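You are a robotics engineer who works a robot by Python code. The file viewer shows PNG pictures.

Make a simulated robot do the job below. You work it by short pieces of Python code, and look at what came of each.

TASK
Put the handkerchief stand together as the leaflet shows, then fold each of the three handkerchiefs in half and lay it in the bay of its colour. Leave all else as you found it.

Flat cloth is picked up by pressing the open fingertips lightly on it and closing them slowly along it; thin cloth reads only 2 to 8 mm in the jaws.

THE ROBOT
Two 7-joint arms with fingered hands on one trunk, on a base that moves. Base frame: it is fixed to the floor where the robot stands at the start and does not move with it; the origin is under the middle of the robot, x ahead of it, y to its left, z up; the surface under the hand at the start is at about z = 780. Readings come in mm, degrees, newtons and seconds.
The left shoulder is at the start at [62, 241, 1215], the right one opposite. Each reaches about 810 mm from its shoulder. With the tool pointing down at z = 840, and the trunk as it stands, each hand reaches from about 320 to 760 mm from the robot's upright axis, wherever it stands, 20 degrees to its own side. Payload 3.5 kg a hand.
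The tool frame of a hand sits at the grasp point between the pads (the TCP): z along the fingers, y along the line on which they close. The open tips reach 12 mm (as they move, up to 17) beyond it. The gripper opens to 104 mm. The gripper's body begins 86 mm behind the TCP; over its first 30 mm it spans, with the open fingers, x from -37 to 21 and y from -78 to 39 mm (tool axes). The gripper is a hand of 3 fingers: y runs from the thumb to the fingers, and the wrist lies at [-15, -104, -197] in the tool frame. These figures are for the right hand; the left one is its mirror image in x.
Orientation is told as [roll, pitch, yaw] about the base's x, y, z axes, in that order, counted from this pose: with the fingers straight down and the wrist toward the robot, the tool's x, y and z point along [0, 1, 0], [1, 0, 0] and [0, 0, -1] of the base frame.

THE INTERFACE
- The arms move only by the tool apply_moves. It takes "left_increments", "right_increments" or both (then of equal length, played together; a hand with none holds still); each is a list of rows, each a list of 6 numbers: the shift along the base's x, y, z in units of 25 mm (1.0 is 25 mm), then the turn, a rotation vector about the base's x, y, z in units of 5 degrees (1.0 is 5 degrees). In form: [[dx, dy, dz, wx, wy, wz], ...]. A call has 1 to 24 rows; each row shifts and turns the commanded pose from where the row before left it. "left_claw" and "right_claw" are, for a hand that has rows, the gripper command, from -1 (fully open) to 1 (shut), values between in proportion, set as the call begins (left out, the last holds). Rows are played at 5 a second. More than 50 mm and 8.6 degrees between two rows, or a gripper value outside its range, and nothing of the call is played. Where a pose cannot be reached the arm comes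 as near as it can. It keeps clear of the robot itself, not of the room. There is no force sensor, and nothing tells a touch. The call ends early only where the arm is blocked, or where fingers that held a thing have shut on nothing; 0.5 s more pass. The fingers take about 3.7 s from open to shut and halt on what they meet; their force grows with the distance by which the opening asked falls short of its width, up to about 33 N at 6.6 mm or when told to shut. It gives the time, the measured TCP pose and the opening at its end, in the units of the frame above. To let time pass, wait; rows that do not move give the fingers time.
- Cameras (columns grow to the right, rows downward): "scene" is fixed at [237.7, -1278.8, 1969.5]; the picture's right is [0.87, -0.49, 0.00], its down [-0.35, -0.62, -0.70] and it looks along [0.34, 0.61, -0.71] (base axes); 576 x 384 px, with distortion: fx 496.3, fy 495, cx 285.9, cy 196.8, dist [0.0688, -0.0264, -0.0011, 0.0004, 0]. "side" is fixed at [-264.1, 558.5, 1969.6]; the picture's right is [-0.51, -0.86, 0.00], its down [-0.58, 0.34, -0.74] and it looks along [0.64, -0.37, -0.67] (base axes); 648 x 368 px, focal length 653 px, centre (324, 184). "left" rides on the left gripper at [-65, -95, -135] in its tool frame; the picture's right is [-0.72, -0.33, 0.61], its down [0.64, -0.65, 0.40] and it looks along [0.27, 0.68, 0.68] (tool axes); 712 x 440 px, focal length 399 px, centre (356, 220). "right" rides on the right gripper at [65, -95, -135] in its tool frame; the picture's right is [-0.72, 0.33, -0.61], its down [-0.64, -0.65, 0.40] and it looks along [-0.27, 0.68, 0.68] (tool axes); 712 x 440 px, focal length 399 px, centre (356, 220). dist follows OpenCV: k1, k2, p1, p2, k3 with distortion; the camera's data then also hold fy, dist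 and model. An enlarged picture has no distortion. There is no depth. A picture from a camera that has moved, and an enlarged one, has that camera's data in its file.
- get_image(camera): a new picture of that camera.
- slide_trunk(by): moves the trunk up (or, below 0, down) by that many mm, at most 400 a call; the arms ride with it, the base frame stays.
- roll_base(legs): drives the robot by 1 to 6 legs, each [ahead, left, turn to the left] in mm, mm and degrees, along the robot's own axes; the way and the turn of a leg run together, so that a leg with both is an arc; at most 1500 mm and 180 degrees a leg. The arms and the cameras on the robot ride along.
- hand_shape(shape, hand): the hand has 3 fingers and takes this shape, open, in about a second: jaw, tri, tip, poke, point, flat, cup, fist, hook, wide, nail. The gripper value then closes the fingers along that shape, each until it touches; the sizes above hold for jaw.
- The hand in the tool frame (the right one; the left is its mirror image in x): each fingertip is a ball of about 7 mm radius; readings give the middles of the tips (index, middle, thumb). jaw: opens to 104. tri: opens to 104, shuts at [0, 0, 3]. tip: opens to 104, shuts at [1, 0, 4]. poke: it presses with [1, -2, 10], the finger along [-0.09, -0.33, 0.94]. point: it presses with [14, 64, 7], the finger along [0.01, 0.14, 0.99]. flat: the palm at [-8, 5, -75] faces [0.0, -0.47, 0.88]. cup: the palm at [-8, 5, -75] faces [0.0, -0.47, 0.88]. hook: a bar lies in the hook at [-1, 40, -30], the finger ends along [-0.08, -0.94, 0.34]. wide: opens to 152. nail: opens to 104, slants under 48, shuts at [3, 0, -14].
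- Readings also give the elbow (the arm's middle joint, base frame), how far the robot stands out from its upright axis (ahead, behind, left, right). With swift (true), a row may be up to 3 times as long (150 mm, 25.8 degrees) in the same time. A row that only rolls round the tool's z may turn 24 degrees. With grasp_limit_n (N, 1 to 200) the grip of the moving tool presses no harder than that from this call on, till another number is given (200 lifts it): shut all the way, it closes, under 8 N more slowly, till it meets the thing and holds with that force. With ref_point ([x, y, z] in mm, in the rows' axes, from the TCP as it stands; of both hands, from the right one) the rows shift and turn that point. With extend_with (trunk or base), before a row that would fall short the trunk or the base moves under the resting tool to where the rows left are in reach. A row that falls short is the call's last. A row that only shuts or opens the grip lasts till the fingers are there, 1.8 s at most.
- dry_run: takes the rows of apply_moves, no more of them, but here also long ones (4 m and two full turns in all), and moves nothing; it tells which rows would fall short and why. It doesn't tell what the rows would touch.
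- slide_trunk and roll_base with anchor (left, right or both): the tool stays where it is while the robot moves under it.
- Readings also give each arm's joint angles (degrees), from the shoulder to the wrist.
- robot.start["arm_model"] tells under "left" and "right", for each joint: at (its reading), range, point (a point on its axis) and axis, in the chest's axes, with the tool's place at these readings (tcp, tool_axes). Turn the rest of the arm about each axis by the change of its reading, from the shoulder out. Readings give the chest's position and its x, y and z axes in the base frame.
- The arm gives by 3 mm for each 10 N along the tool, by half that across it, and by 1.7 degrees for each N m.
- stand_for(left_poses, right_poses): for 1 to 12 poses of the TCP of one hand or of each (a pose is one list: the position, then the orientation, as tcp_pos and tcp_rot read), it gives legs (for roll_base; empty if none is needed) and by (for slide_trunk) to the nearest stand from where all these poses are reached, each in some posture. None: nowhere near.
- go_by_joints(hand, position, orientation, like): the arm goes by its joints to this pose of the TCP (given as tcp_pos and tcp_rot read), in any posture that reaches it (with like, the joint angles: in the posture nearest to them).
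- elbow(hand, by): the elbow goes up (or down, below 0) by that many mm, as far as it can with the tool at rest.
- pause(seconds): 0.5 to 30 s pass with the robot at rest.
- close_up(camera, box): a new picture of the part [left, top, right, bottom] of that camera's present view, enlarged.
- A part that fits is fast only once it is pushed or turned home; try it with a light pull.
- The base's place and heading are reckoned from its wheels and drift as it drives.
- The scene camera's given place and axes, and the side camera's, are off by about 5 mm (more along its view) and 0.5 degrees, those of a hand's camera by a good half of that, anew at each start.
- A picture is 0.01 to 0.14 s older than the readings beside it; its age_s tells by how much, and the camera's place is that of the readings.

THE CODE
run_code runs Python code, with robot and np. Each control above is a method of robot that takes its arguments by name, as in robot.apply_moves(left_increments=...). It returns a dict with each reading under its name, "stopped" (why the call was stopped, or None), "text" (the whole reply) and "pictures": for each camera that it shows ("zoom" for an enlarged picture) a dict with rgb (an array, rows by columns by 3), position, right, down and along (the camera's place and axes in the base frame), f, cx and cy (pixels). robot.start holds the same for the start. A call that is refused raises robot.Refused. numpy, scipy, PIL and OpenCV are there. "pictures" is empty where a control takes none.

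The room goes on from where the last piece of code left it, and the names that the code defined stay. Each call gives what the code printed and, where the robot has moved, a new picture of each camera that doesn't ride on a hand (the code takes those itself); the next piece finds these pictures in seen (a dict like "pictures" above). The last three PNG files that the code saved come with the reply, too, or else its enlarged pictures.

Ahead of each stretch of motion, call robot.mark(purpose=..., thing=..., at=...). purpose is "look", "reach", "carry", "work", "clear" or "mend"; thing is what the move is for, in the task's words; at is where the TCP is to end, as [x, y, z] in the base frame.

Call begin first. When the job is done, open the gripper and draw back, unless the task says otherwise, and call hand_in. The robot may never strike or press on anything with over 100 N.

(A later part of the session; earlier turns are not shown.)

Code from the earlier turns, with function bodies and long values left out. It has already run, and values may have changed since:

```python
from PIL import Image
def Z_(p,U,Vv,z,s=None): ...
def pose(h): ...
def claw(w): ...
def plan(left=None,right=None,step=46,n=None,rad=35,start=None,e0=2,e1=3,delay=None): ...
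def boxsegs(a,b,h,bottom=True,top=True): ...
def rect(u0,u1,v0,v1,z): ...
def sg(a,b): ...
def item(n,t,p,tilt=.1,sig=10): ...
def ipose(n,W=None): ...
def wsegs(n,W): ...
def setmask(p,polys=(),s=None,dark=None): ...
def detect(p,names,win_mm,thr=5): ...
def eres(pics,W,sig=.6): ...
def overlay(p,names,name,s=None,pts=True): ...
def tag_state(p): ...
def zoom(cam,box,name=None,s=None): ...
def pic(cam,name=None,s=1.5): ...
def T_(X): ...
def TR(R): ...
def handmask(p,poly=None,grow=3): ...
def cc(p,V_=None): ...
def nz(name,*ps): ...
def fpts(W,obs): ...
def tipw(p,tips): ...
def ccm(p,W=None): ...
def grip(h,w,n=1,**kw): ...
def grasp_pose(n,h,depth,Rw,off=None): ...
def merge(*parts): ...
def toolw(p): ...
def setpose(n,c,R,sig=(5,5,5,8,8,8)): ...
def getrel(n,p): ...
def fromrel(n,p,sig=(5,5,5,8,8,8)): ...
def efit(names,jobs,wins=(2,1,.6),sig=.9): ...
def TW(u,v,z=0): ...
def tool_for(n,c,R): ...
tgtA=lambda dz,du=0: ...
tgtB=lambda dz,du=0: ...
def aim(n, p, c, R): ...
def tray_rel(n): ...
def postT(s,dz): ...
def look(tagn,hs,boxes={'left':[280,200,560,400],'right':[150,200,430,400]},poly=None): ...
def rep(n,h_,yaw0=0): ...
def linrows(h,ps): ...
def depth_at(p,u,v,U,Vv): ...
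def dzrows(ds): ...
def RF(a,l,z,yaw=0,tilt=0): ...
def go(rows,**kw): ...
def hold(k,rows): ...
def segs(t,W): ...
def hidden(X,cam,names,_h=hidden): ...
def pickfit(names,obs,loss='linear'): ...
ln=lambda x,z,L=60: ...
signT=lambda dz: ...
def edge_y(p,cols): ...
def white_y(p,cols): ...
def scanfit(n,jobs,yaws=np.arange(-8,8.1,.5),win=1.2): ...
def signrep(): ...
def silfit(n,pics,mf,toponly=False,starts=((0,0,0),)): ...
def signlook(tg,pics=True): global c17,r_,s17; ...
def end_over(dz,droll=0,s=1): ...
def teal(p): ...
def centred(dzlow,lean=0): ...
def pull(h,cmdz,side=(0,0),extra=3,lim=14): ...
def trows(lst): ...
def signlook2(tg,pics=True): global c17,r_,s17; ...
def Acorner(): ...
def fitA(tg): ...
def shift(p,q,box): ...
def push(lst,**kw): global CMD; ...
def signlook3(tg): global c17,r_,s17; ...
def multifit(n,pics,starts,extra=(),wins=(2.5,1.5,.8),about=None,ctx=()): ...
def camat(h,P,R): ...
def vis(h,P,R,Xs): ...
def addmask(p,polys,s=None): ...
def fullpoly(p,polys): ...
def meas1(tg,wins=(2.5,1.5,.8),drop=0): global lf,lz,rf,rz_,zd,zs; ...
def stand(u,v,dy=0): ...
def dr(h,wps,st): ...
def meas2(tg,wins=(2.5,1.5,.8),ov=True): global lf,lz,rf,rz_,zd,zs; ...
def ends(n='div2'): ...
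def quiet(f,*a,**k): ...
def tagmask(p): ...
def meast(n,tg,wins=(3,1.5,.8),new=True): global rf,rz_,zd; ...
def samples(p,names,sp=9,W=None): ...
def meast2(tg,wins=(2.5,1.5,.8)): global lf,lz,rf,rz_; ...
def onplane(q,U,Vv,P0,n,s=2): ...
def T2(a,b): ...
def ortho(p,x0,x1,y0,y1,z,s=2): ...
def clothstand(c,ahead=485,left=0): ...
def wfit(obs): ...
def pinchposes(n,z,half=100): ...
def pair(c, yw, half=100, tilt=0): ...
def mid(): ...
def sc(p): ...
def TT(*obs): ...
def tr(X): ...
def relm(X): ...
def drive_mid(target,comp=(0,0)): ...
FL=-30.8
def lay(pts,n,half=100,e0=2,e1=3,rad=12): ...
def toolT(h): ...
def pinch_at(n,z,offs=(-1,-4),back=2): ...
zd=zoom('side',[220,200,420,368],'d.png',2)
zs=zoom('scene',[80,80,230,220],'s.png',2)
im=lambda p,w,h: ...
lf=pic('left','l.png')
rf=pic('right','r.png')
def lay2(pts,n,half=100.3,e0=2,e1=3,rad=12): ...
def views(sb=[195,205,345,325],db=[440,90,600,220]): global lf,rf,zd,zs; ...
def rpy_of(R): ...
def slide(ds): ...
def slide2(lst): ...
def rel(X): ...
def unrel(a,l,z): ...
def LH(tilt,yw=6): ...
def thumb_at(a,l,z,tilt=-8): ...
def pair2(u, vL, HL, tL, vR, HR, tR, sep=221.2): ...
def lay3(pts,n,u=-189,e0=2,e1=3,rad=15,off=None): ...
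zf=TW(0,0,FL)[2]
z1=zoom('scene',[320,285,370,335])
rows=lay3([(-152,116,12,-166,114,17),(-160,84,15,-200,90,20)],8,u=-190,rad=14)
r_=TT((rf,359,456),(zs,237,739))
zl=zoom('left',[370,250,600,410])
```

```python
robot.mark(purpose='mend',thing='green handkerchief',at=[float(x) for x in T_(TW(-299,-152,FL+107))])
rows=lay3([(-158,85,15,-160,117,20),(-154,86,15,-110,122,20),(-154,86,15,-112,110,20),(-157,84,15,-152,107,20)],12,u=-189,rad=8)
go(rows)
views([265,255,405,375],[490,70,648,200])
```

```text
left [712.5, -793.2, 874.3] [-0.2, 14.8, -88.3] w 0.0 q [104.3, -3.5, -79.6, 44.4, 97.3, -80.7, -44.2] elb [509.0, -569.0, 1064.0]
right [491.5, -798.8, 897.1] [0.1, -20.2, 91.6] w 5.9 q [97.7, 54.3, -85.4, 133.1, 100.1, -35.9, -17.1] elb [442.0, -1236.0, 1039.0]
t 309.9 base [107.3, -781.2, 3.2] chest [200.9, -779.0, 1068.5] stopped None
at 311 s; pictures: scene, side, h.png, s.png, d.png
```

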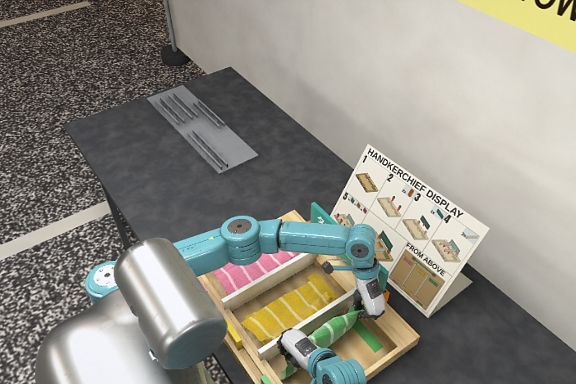

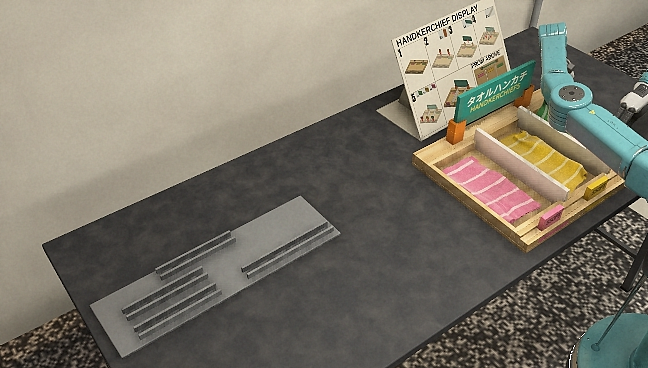

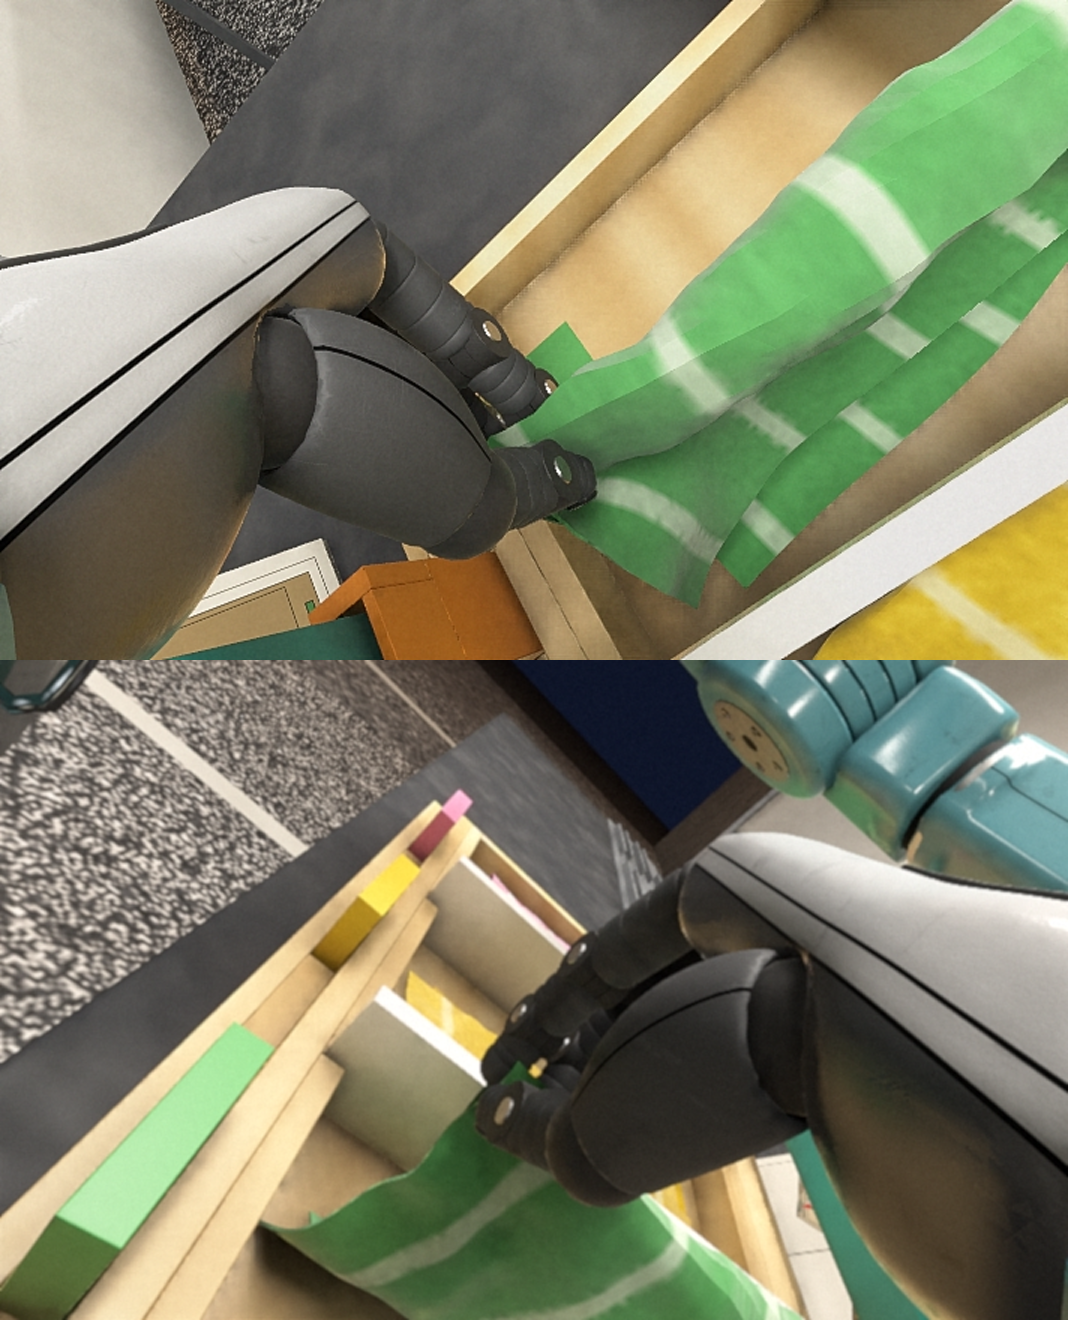

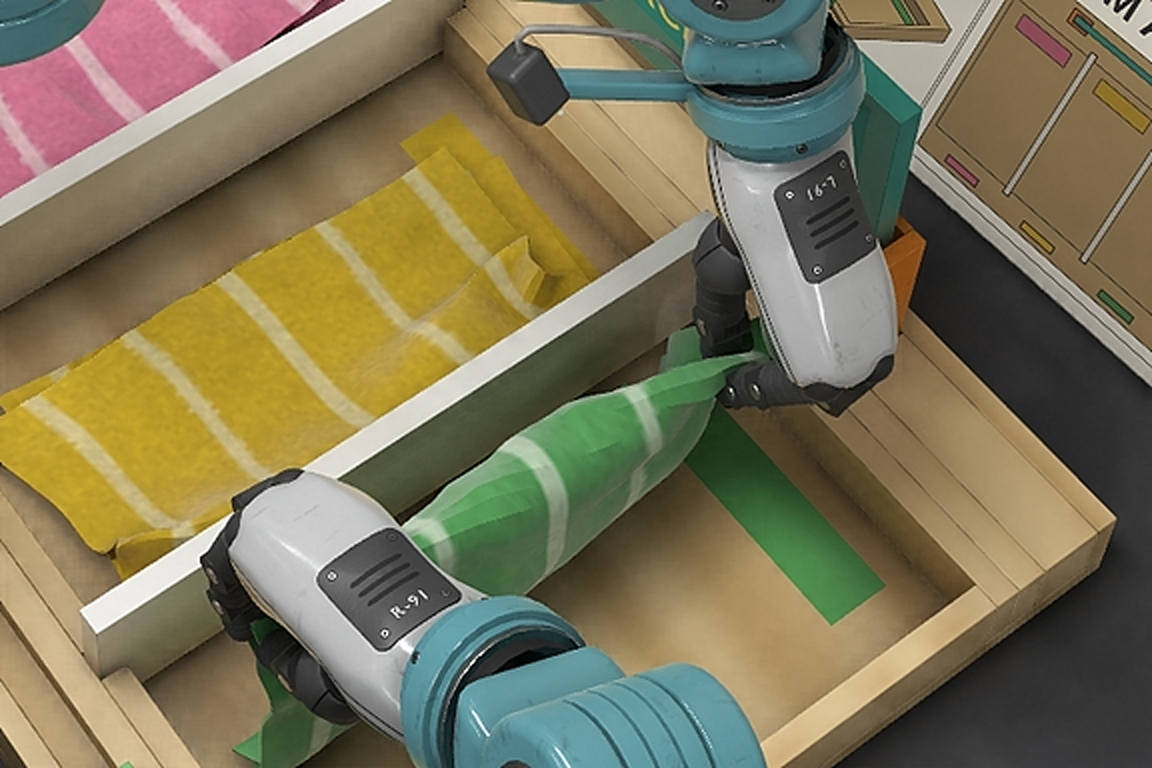

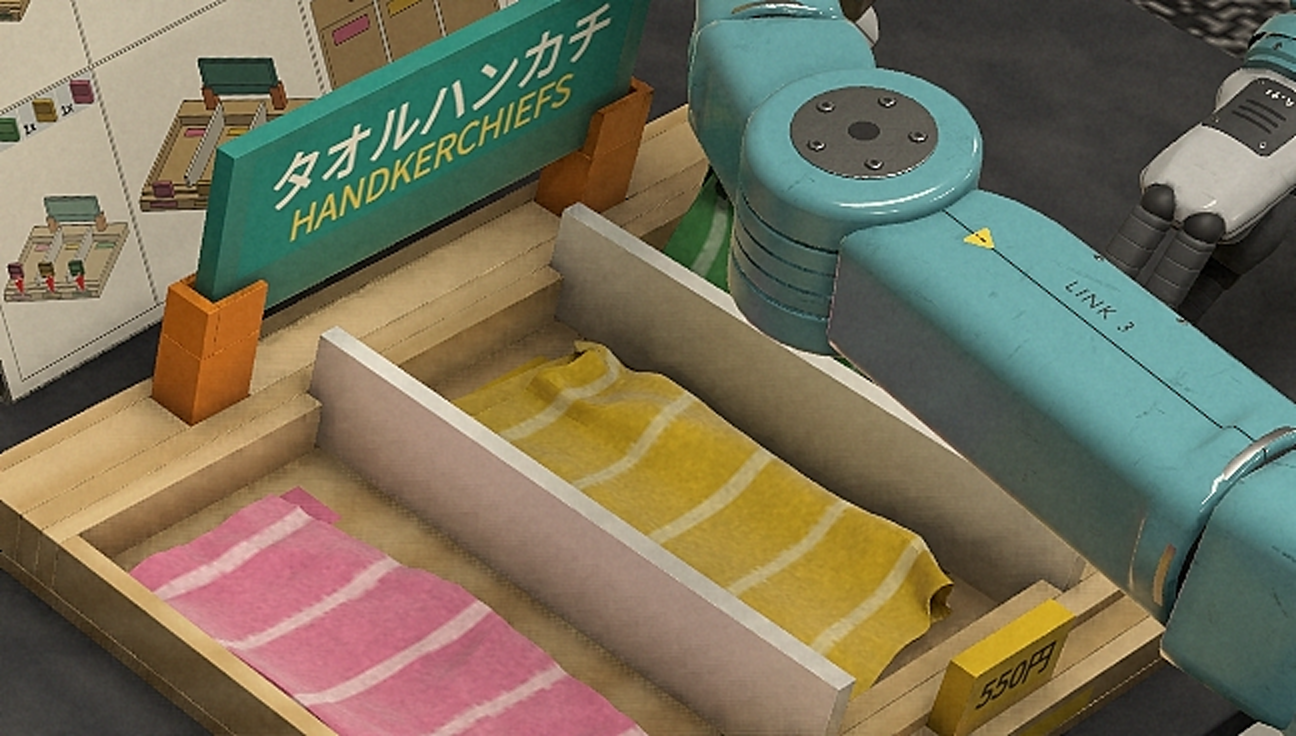

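```python
for H in (3,10,18):
    print(H,'top',[ (tr(Z_(p,U,Vv,zf+H))).round(0)[:2] for p,U,Vv in[(lf,698,607),(lf,714,555),(lf,798,443),(lf,915,352),(lf,1050,243),(rf,310,553),(zs,232,749)]])
    print(H,'bot',[ (tr(Z_(p,U,Vv,zf+H))).round(0)[:2] for p,U,Vv in[(lf,746,587),(lf,785,545),(lf,895,445),(lf,1008,337),(lf,1066,270),(rf,262,563)]])
r_=TT((rf,310,553),(zs,232,749));print(tr(r_[0]),r_[1])
z1=zoom('scene',[275,345,335,384]);Image.fromarray(im(z1,1152,768)).save('s.png')
z2=zoom('right',[130,290,380,440]);Image.fromarray(im(z2,1068,660)).save('d.png')
```

```text
3 top [array([ -63., -103.]), array([ -79., -114.]), array([-129., -128.]), array([-178., -130.]), array([-230., -132.]), array([-310., -137.]), array([-309., -135.])]
3 bot [array([ -82., -100.]), array([-103., -104.]), array([-153., -110.]), array([-201., -117.]), array([-227., -123.]), array([-323., -150.])]
10 top [array([ -65., -103.]), array([ -81., -114.]), array([-129., -127.]), array([-177., -129.]), array([-228., -131.]), array([-311., -142.]), array([-311., -138.])]
10 bot [array([ -84., -100.]), array([-104., -103.]), array([-152., -109.]), array([-199., -116.]), array([-224., -122.]), array([-325., -155.])]
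18 top [array([ -68., -103.]), array([ -83., -113.]), array([-130., -126.]), array([-176., -128.]), array([-225., -130.]), array([-314., -148.]), array([-313., -141.])]
18 bot [array([ -86., -100.]), array([-105., -103.]), array([-152., -109.]), array([-197., -115.]), array([-221., -121.]), array([-326., -160.])]
[-308.07 -133.28  -32.53] [0.1, 0.1]
at 311 s; pictures: s.png, d.png
```

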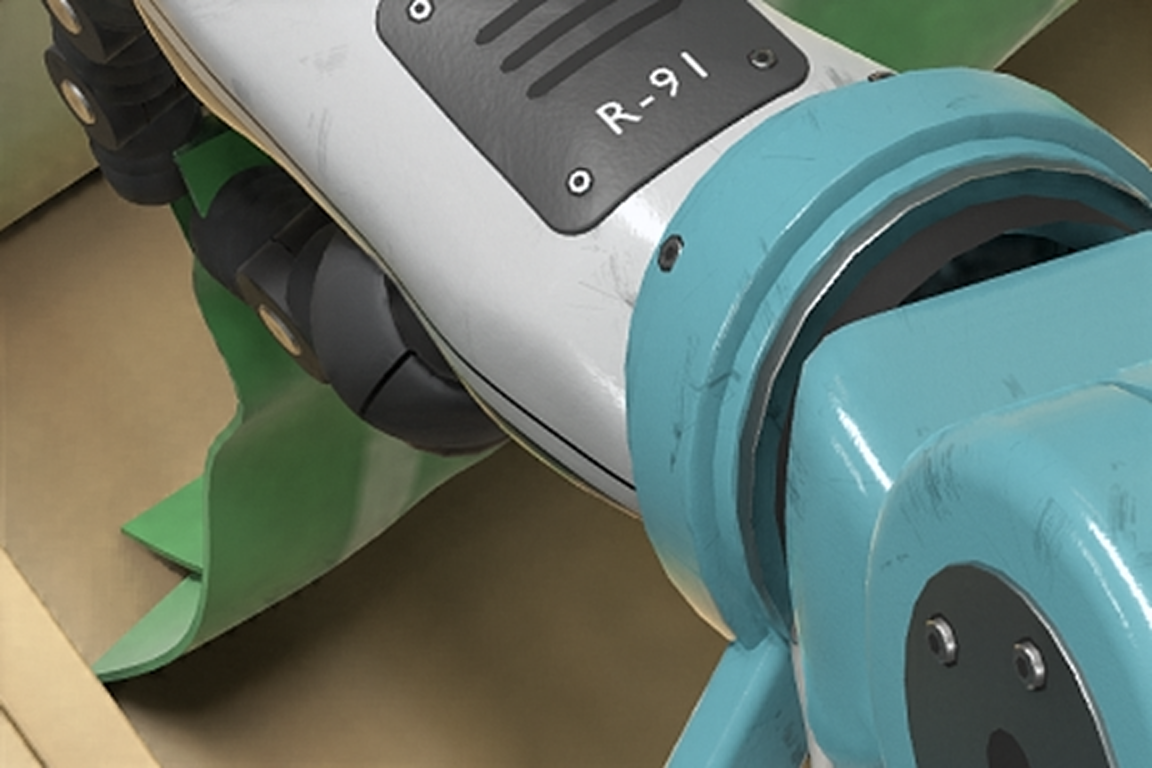

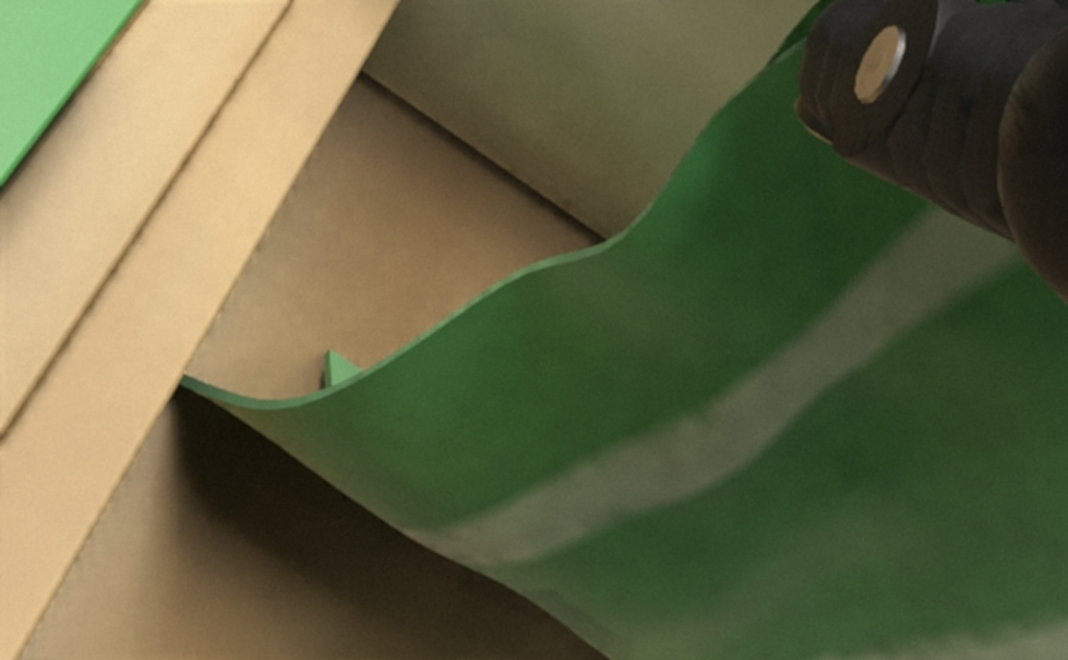

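```python
robot.mark(purpose='carry',thing='green handkerchief',at=[float(x) for x in T_(TW(-298,-230,FL+36))])
rows=lay3([(-166,76,15,-195,96,20),(-182,58,16,-222,68,20),(-195,33,16,-230,36,20)],9,u=-189,rad=20)
go(rows)
views([265,265,405,384],[490,70,648,200])
```

```text
left [712.9, -832.0, 823.7] [-0.1, 16.0, -77.4] w 0.0 q [100.9, -10.6, -84.9, 37.9, 94.4, -72.6, -33.9] elb [502.0, -606.0, 1044.0]
right [497.0, -878.5, 825.9] [0.1, -19.7, 102.1] w 5.9 q [82.0, 63.9, -81.1, 123.3, 122.2, -47.0, -61.0] elb [393.0, -1268.0, 1005.0]
t 312.9 base [107.3, -781.2, 3.2] chest [200.6, -779.0, 1069.0] stopped None
at 313 s; pictures: scene, side, h.png, s.png, d.png
```

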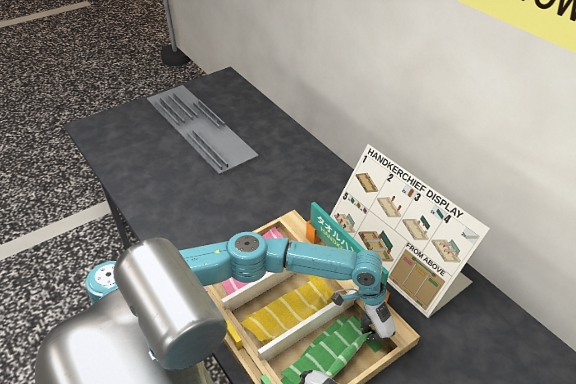

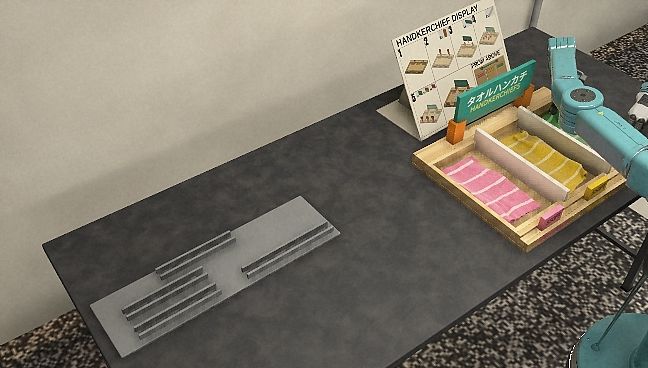

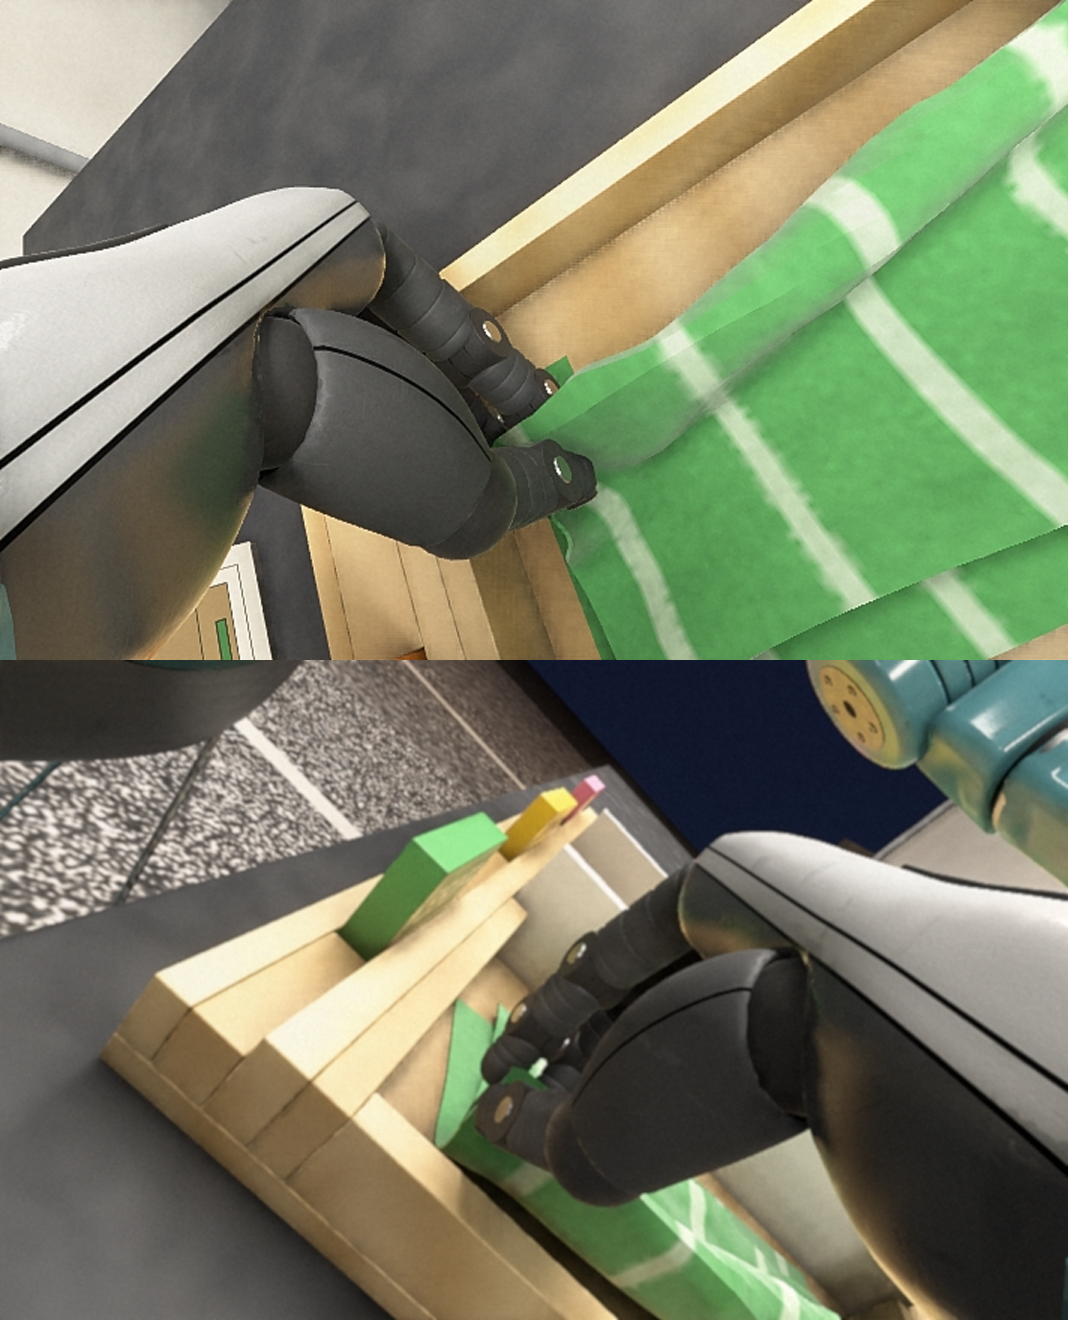

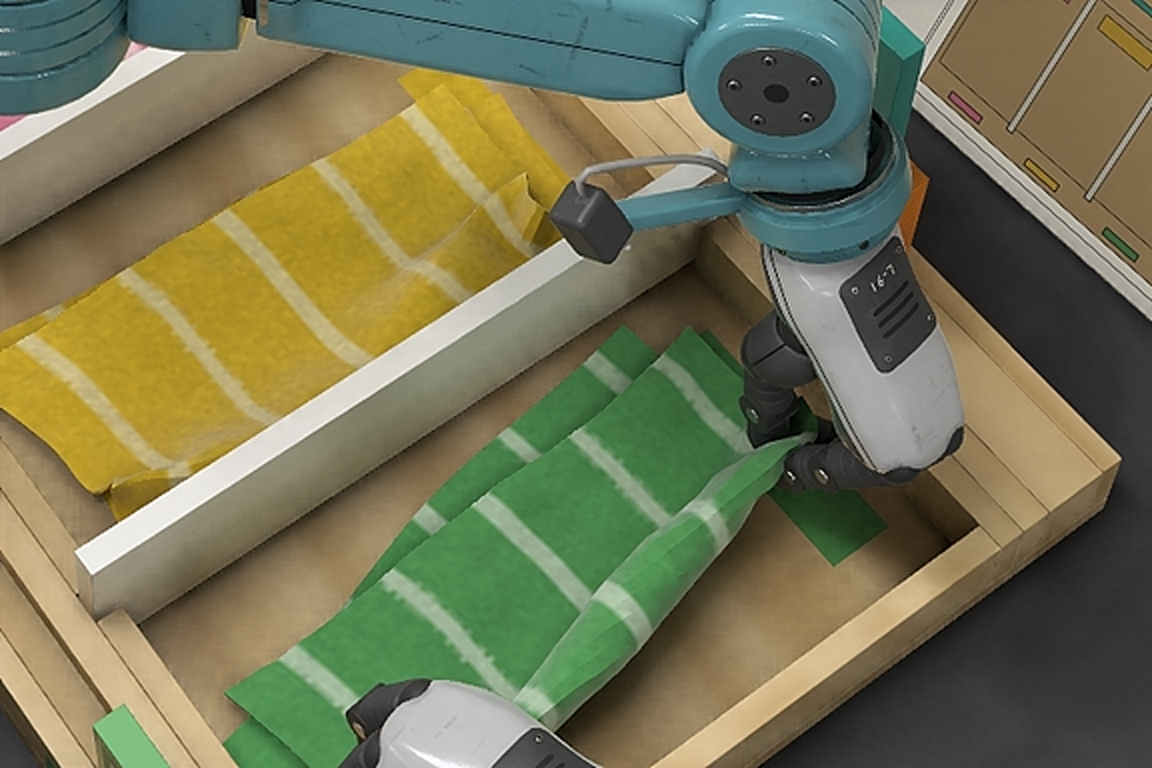

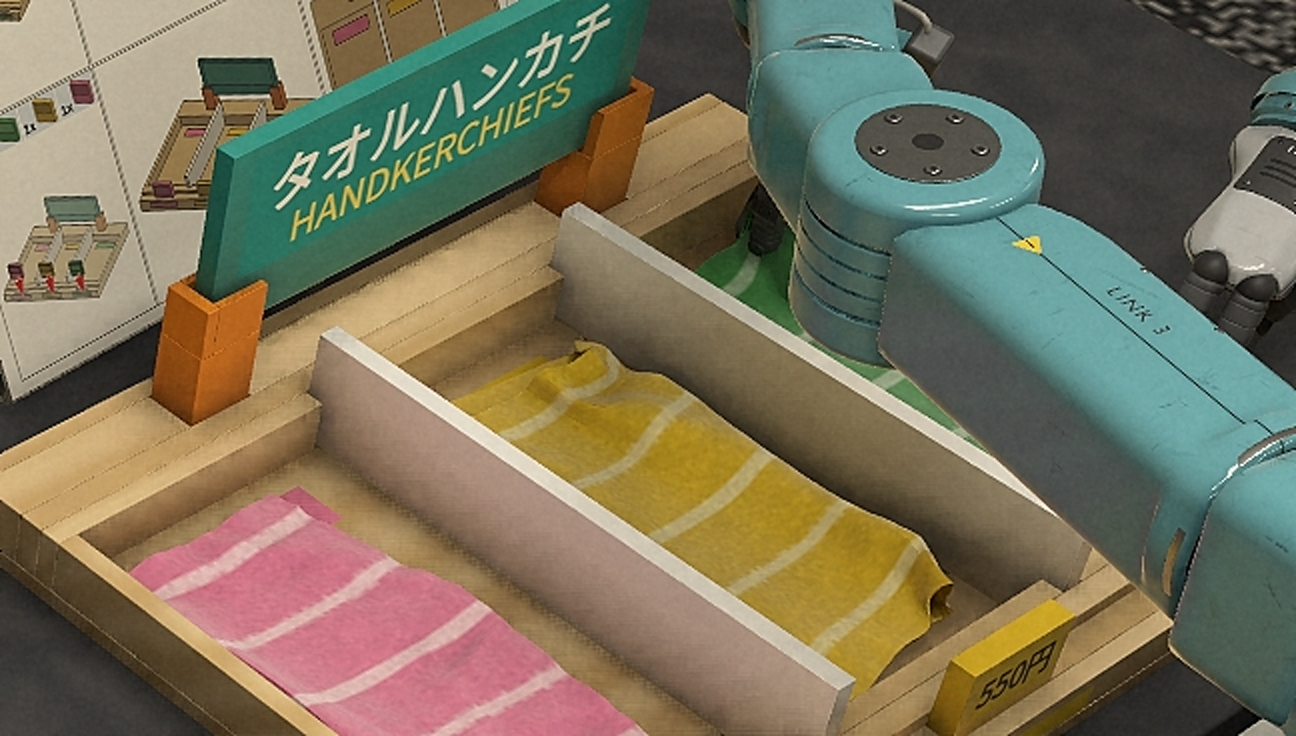

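```python
robot.mark(purpose='clear',thing='green handkerchief',at=[float(x) for x in T_(TW(-299,-232,FL+105))])
rows=hold(4,lay3([(-206,58,14,-234,63,17),(-212,105,6,-232,105,8)],6,u=-190,rad=20,e1=1))
go(rows,left_claw=claw(26),right_claw=claw(26))
views([265,265,405,384],[490,70,648,200])
```

```text
left [713.9, -847.2, 895.6] [0.3, 6.3, -82.2] w 25.5 q [106.8, -5.8, -82.7, 44.3, 103.9, -71.0, -37.4] elb [507.0, -581.0, 1076.0]
right [496.0, -879.1, 895.1] [-0.4, -8.1, 98.1] w 26.2 q [99.7, 61.8, -81.1, 130.5, 113.1, -54.8, -33.0] elb [413.1, -1261.0, 1052.0]
t 316.1 base [107.3, -781.2, 3.2] chest [200.6, -778.9, 1069.2] stopped None
at 316 s; pictures: scene, side, h.png, s.png, d.png
```

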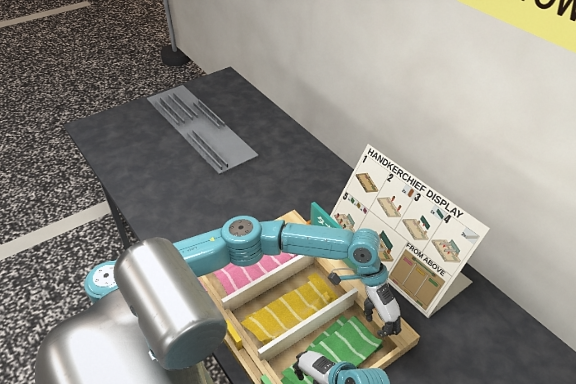

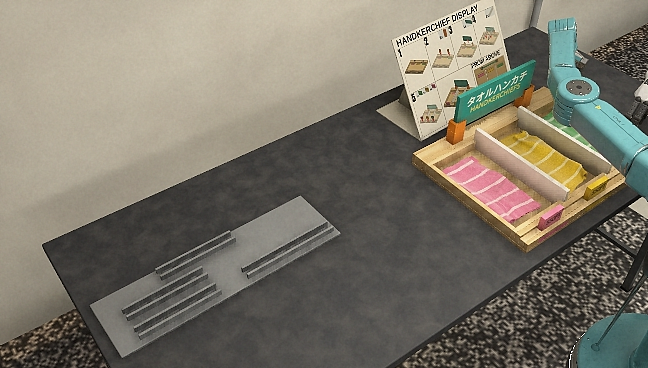

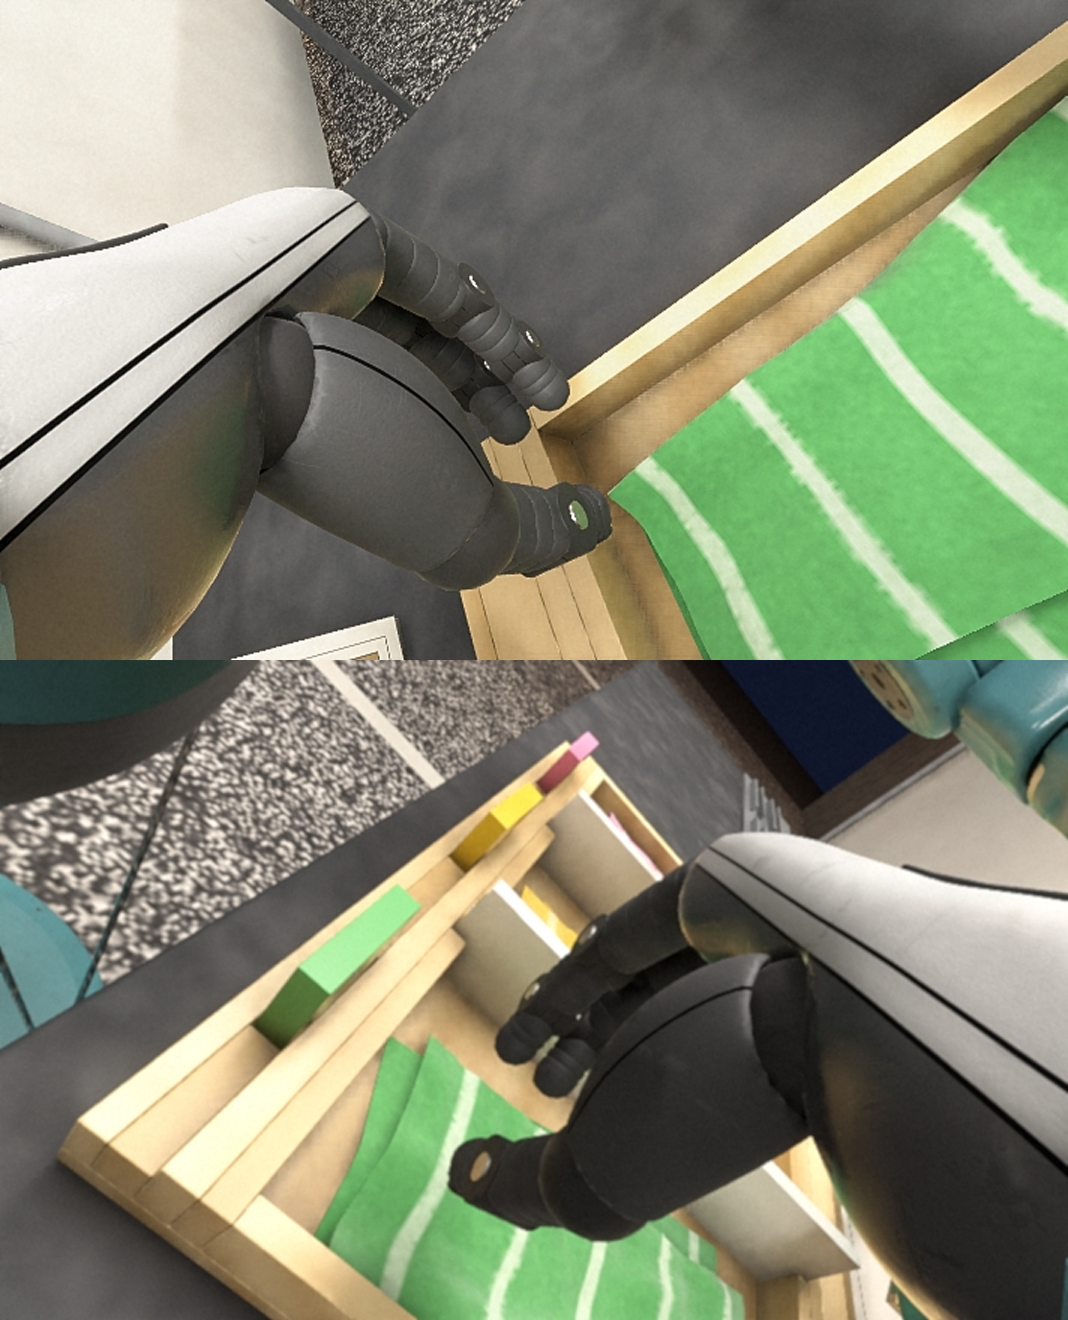

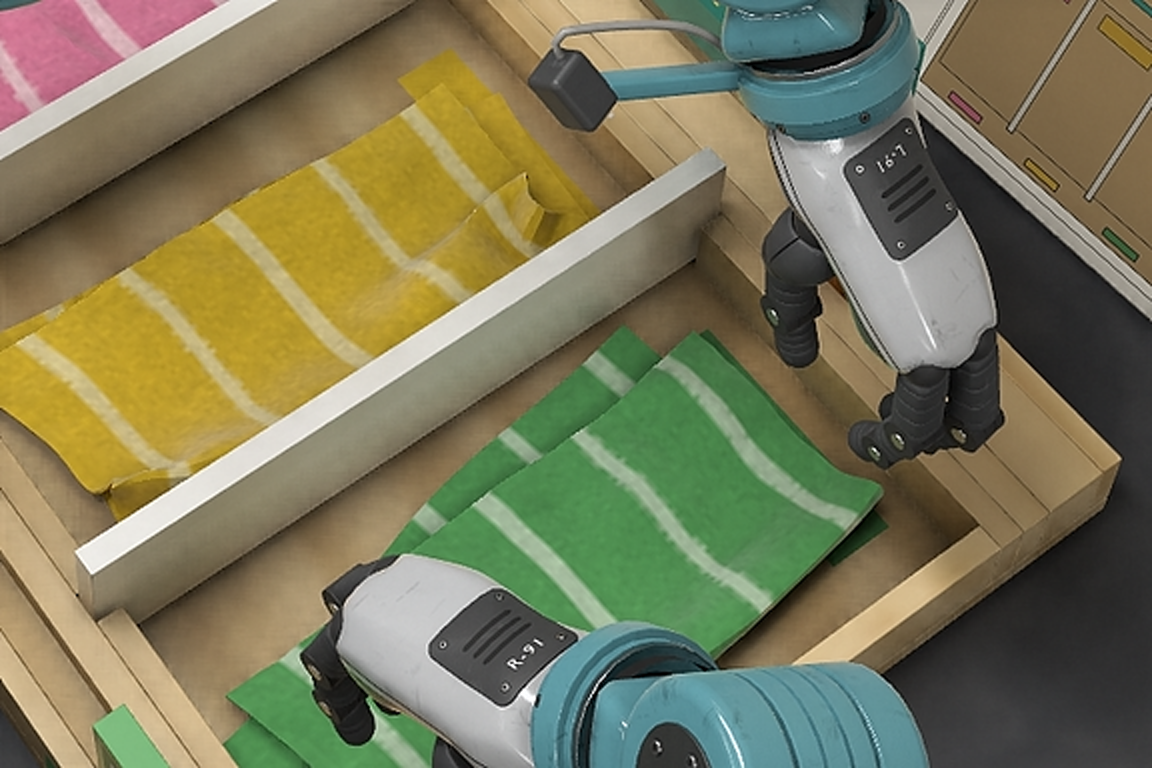

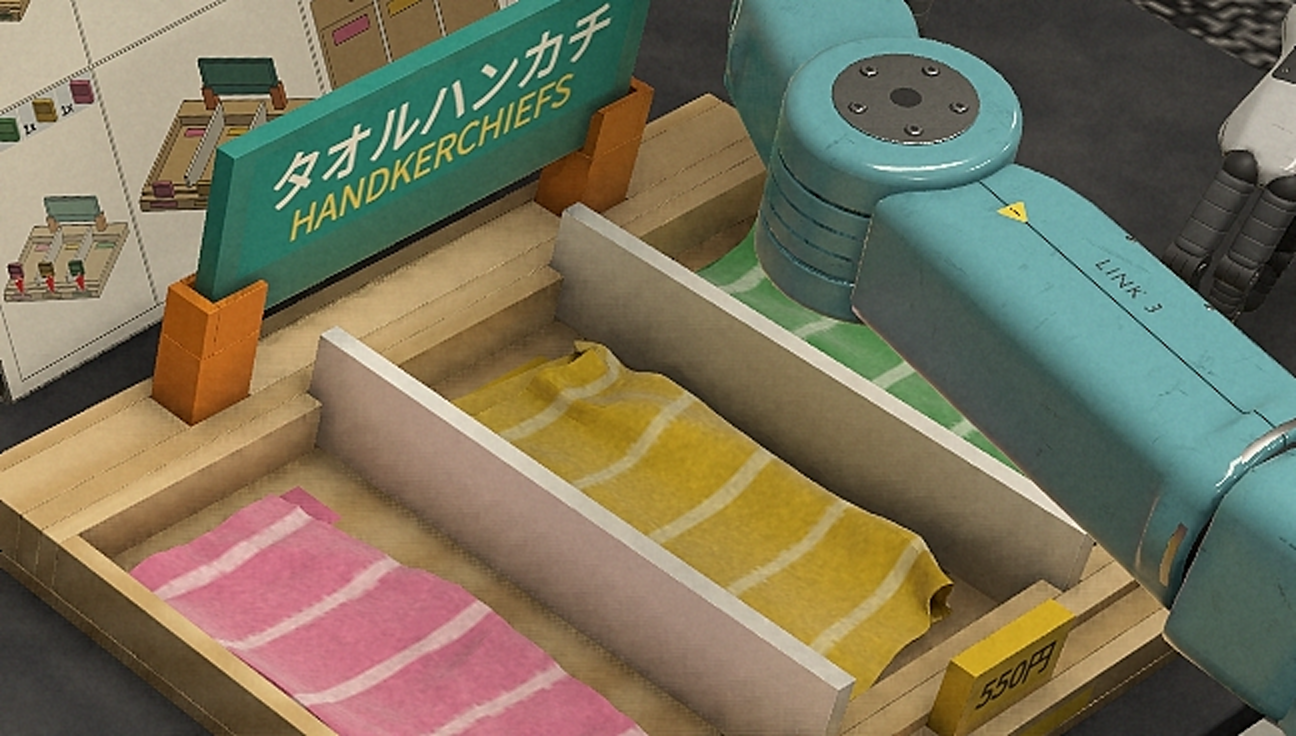

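```python
gt=tr(Z_(zs,697,333,zf+6));gb=tr(Z_(zs,625,325,zf+3));print('green far',gt.round(0),gb.round(0),np.linalg.norm(gt-gb).round(0))
gt=tr(Z_(rf,431,1035-660,zf+5));gb=tr(Z_(rf,390,1037-660,zf+3));print('green near',gt.round(0),gb.round(0),np.linalg.norm(gt-gb).round(0))
r_=TT((zs,883,490),(lf,608,497));print('green fold far end',tr(r_[0]).round(0),r_[1])
z1=zoom('scene',[235,262,345,345]);Image.fromarray(im(z1,1152,768)).save('s.png')
z2=zoom('side',[495,118,600,196]);Image.fromarray(im(z2,1296,736)).save('d.png')
```

```text
green far [ -63. -122.  -25.] [ -83. -100.  -28.] 30.0
green near [-312. -136.  -26.] [-327. -153.  -28.] 23.0
green fold far end [ -53. -222.  -16.] [0.7, 0.7]
at 316 s; pictures: s.png, d.png
```

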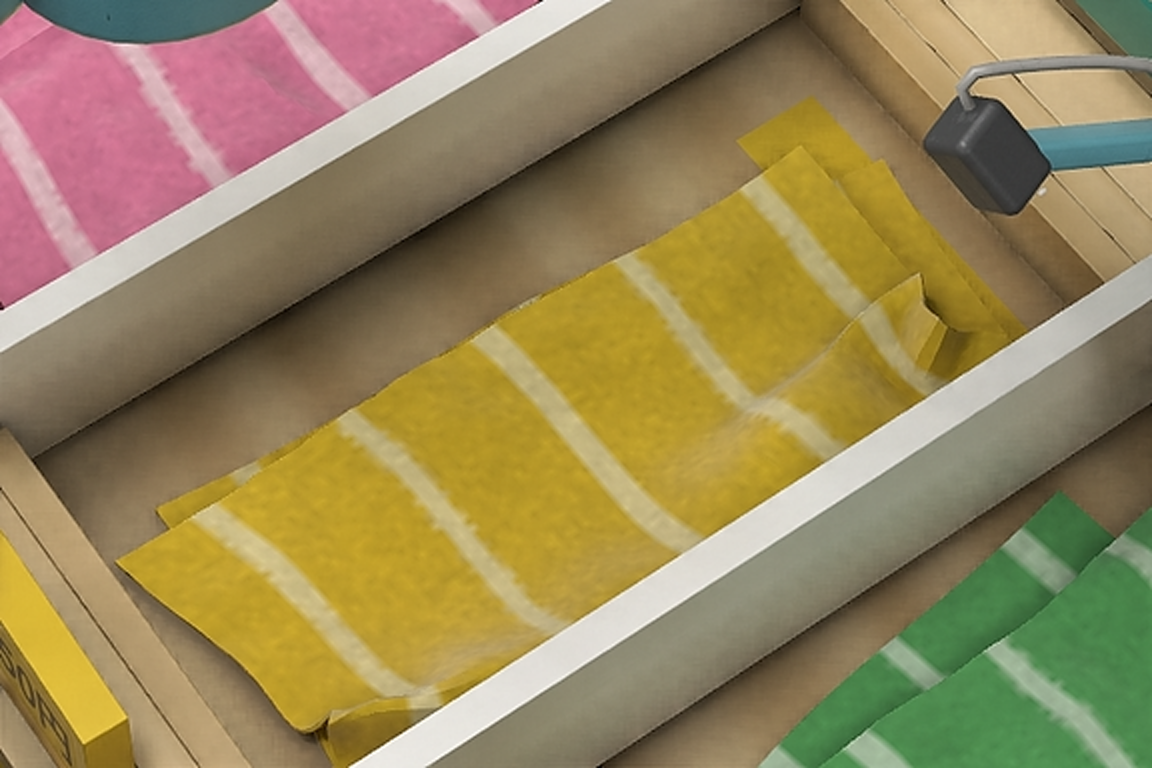

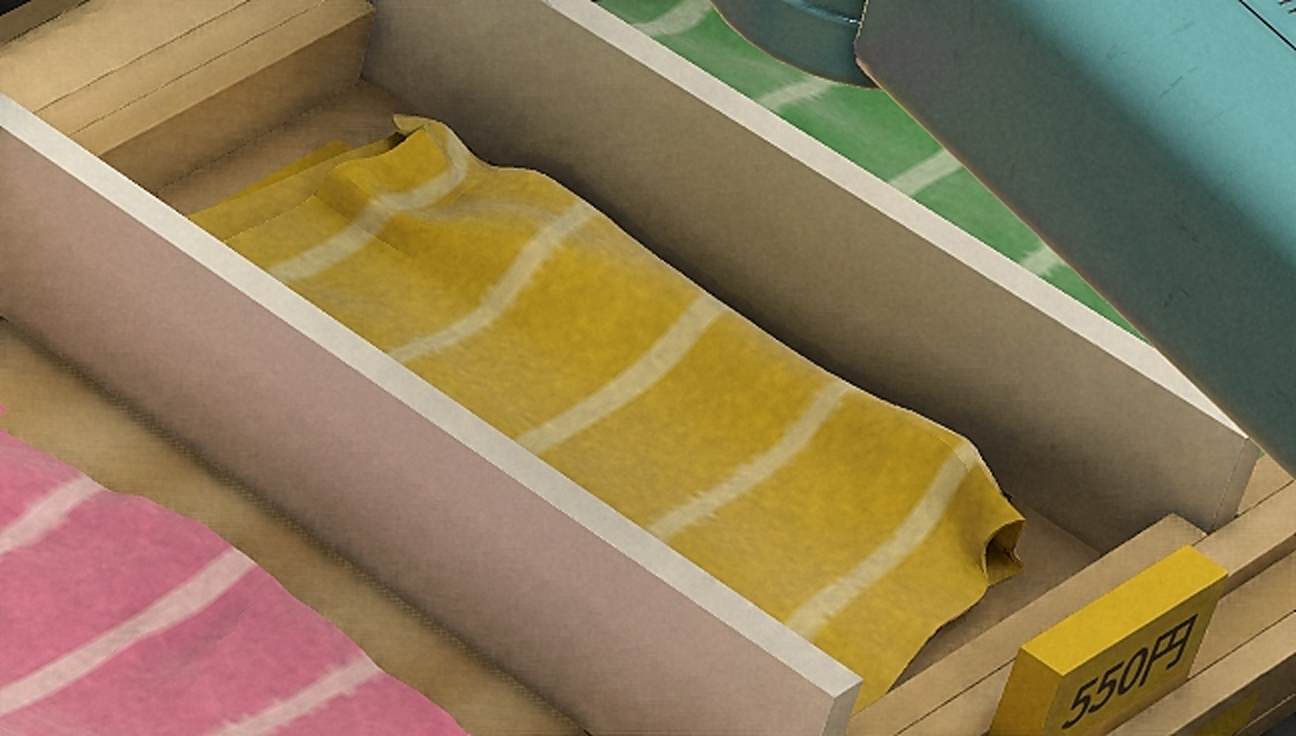

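```python
Lt=RF(390,170,1020,-50);Rt_=RF(330,-250,1010,55)
robot.mark(purpose='clear',thing='handkerchief stand',at=[float(x) for x in Lt[0]])
pl,Rl=pose('left');pr,Rr_=pose('right')
rows=plan(left=[(pl+[-30,25,60],Rl),Lt],right=[(pr+[-5,-15,50],Rr_),Rt_],n=12)
go(rows,left_claw=-1,right_claw=-1)
lf=pic('left');rf=pic('right');Image.fromarray(np.vstack([im(lf,1068,660),im(rf,1068,660)])).save('h.png')
z1=zoom('scene',[175,190,435,384]);Image.fromarray(im(z1,1152,768)).save('s.png')
z2=zoom('side',[385,45,648,260]);Image.fromarray(im(z2,1296,736)).save('d.png')
```

```text
left [487.3, -590.4, 1019.6] [0.0, -0.1, -46.7] w 98.3 q [124.0, 67.4, -71.9, 136.4, 106.2, -74.2, 25.2] elb [324.0, -263.0, 1116.0]
right [450.7, -1012.2, 1010.5] [0.6, 0.0, 58.6] w 96.9 q [121.2, 89.8, -65.9, 141.3, 121.8, -76.7, 3.3] elb [272.0, -1318.0, 1082.0]
t 319.0 base [107.3, -781.2, 3.2] chest [201.1, -778.9, 1068.0] stopped None
at 322 s; pictures: scene, side, h.png, s.png, d.png
```

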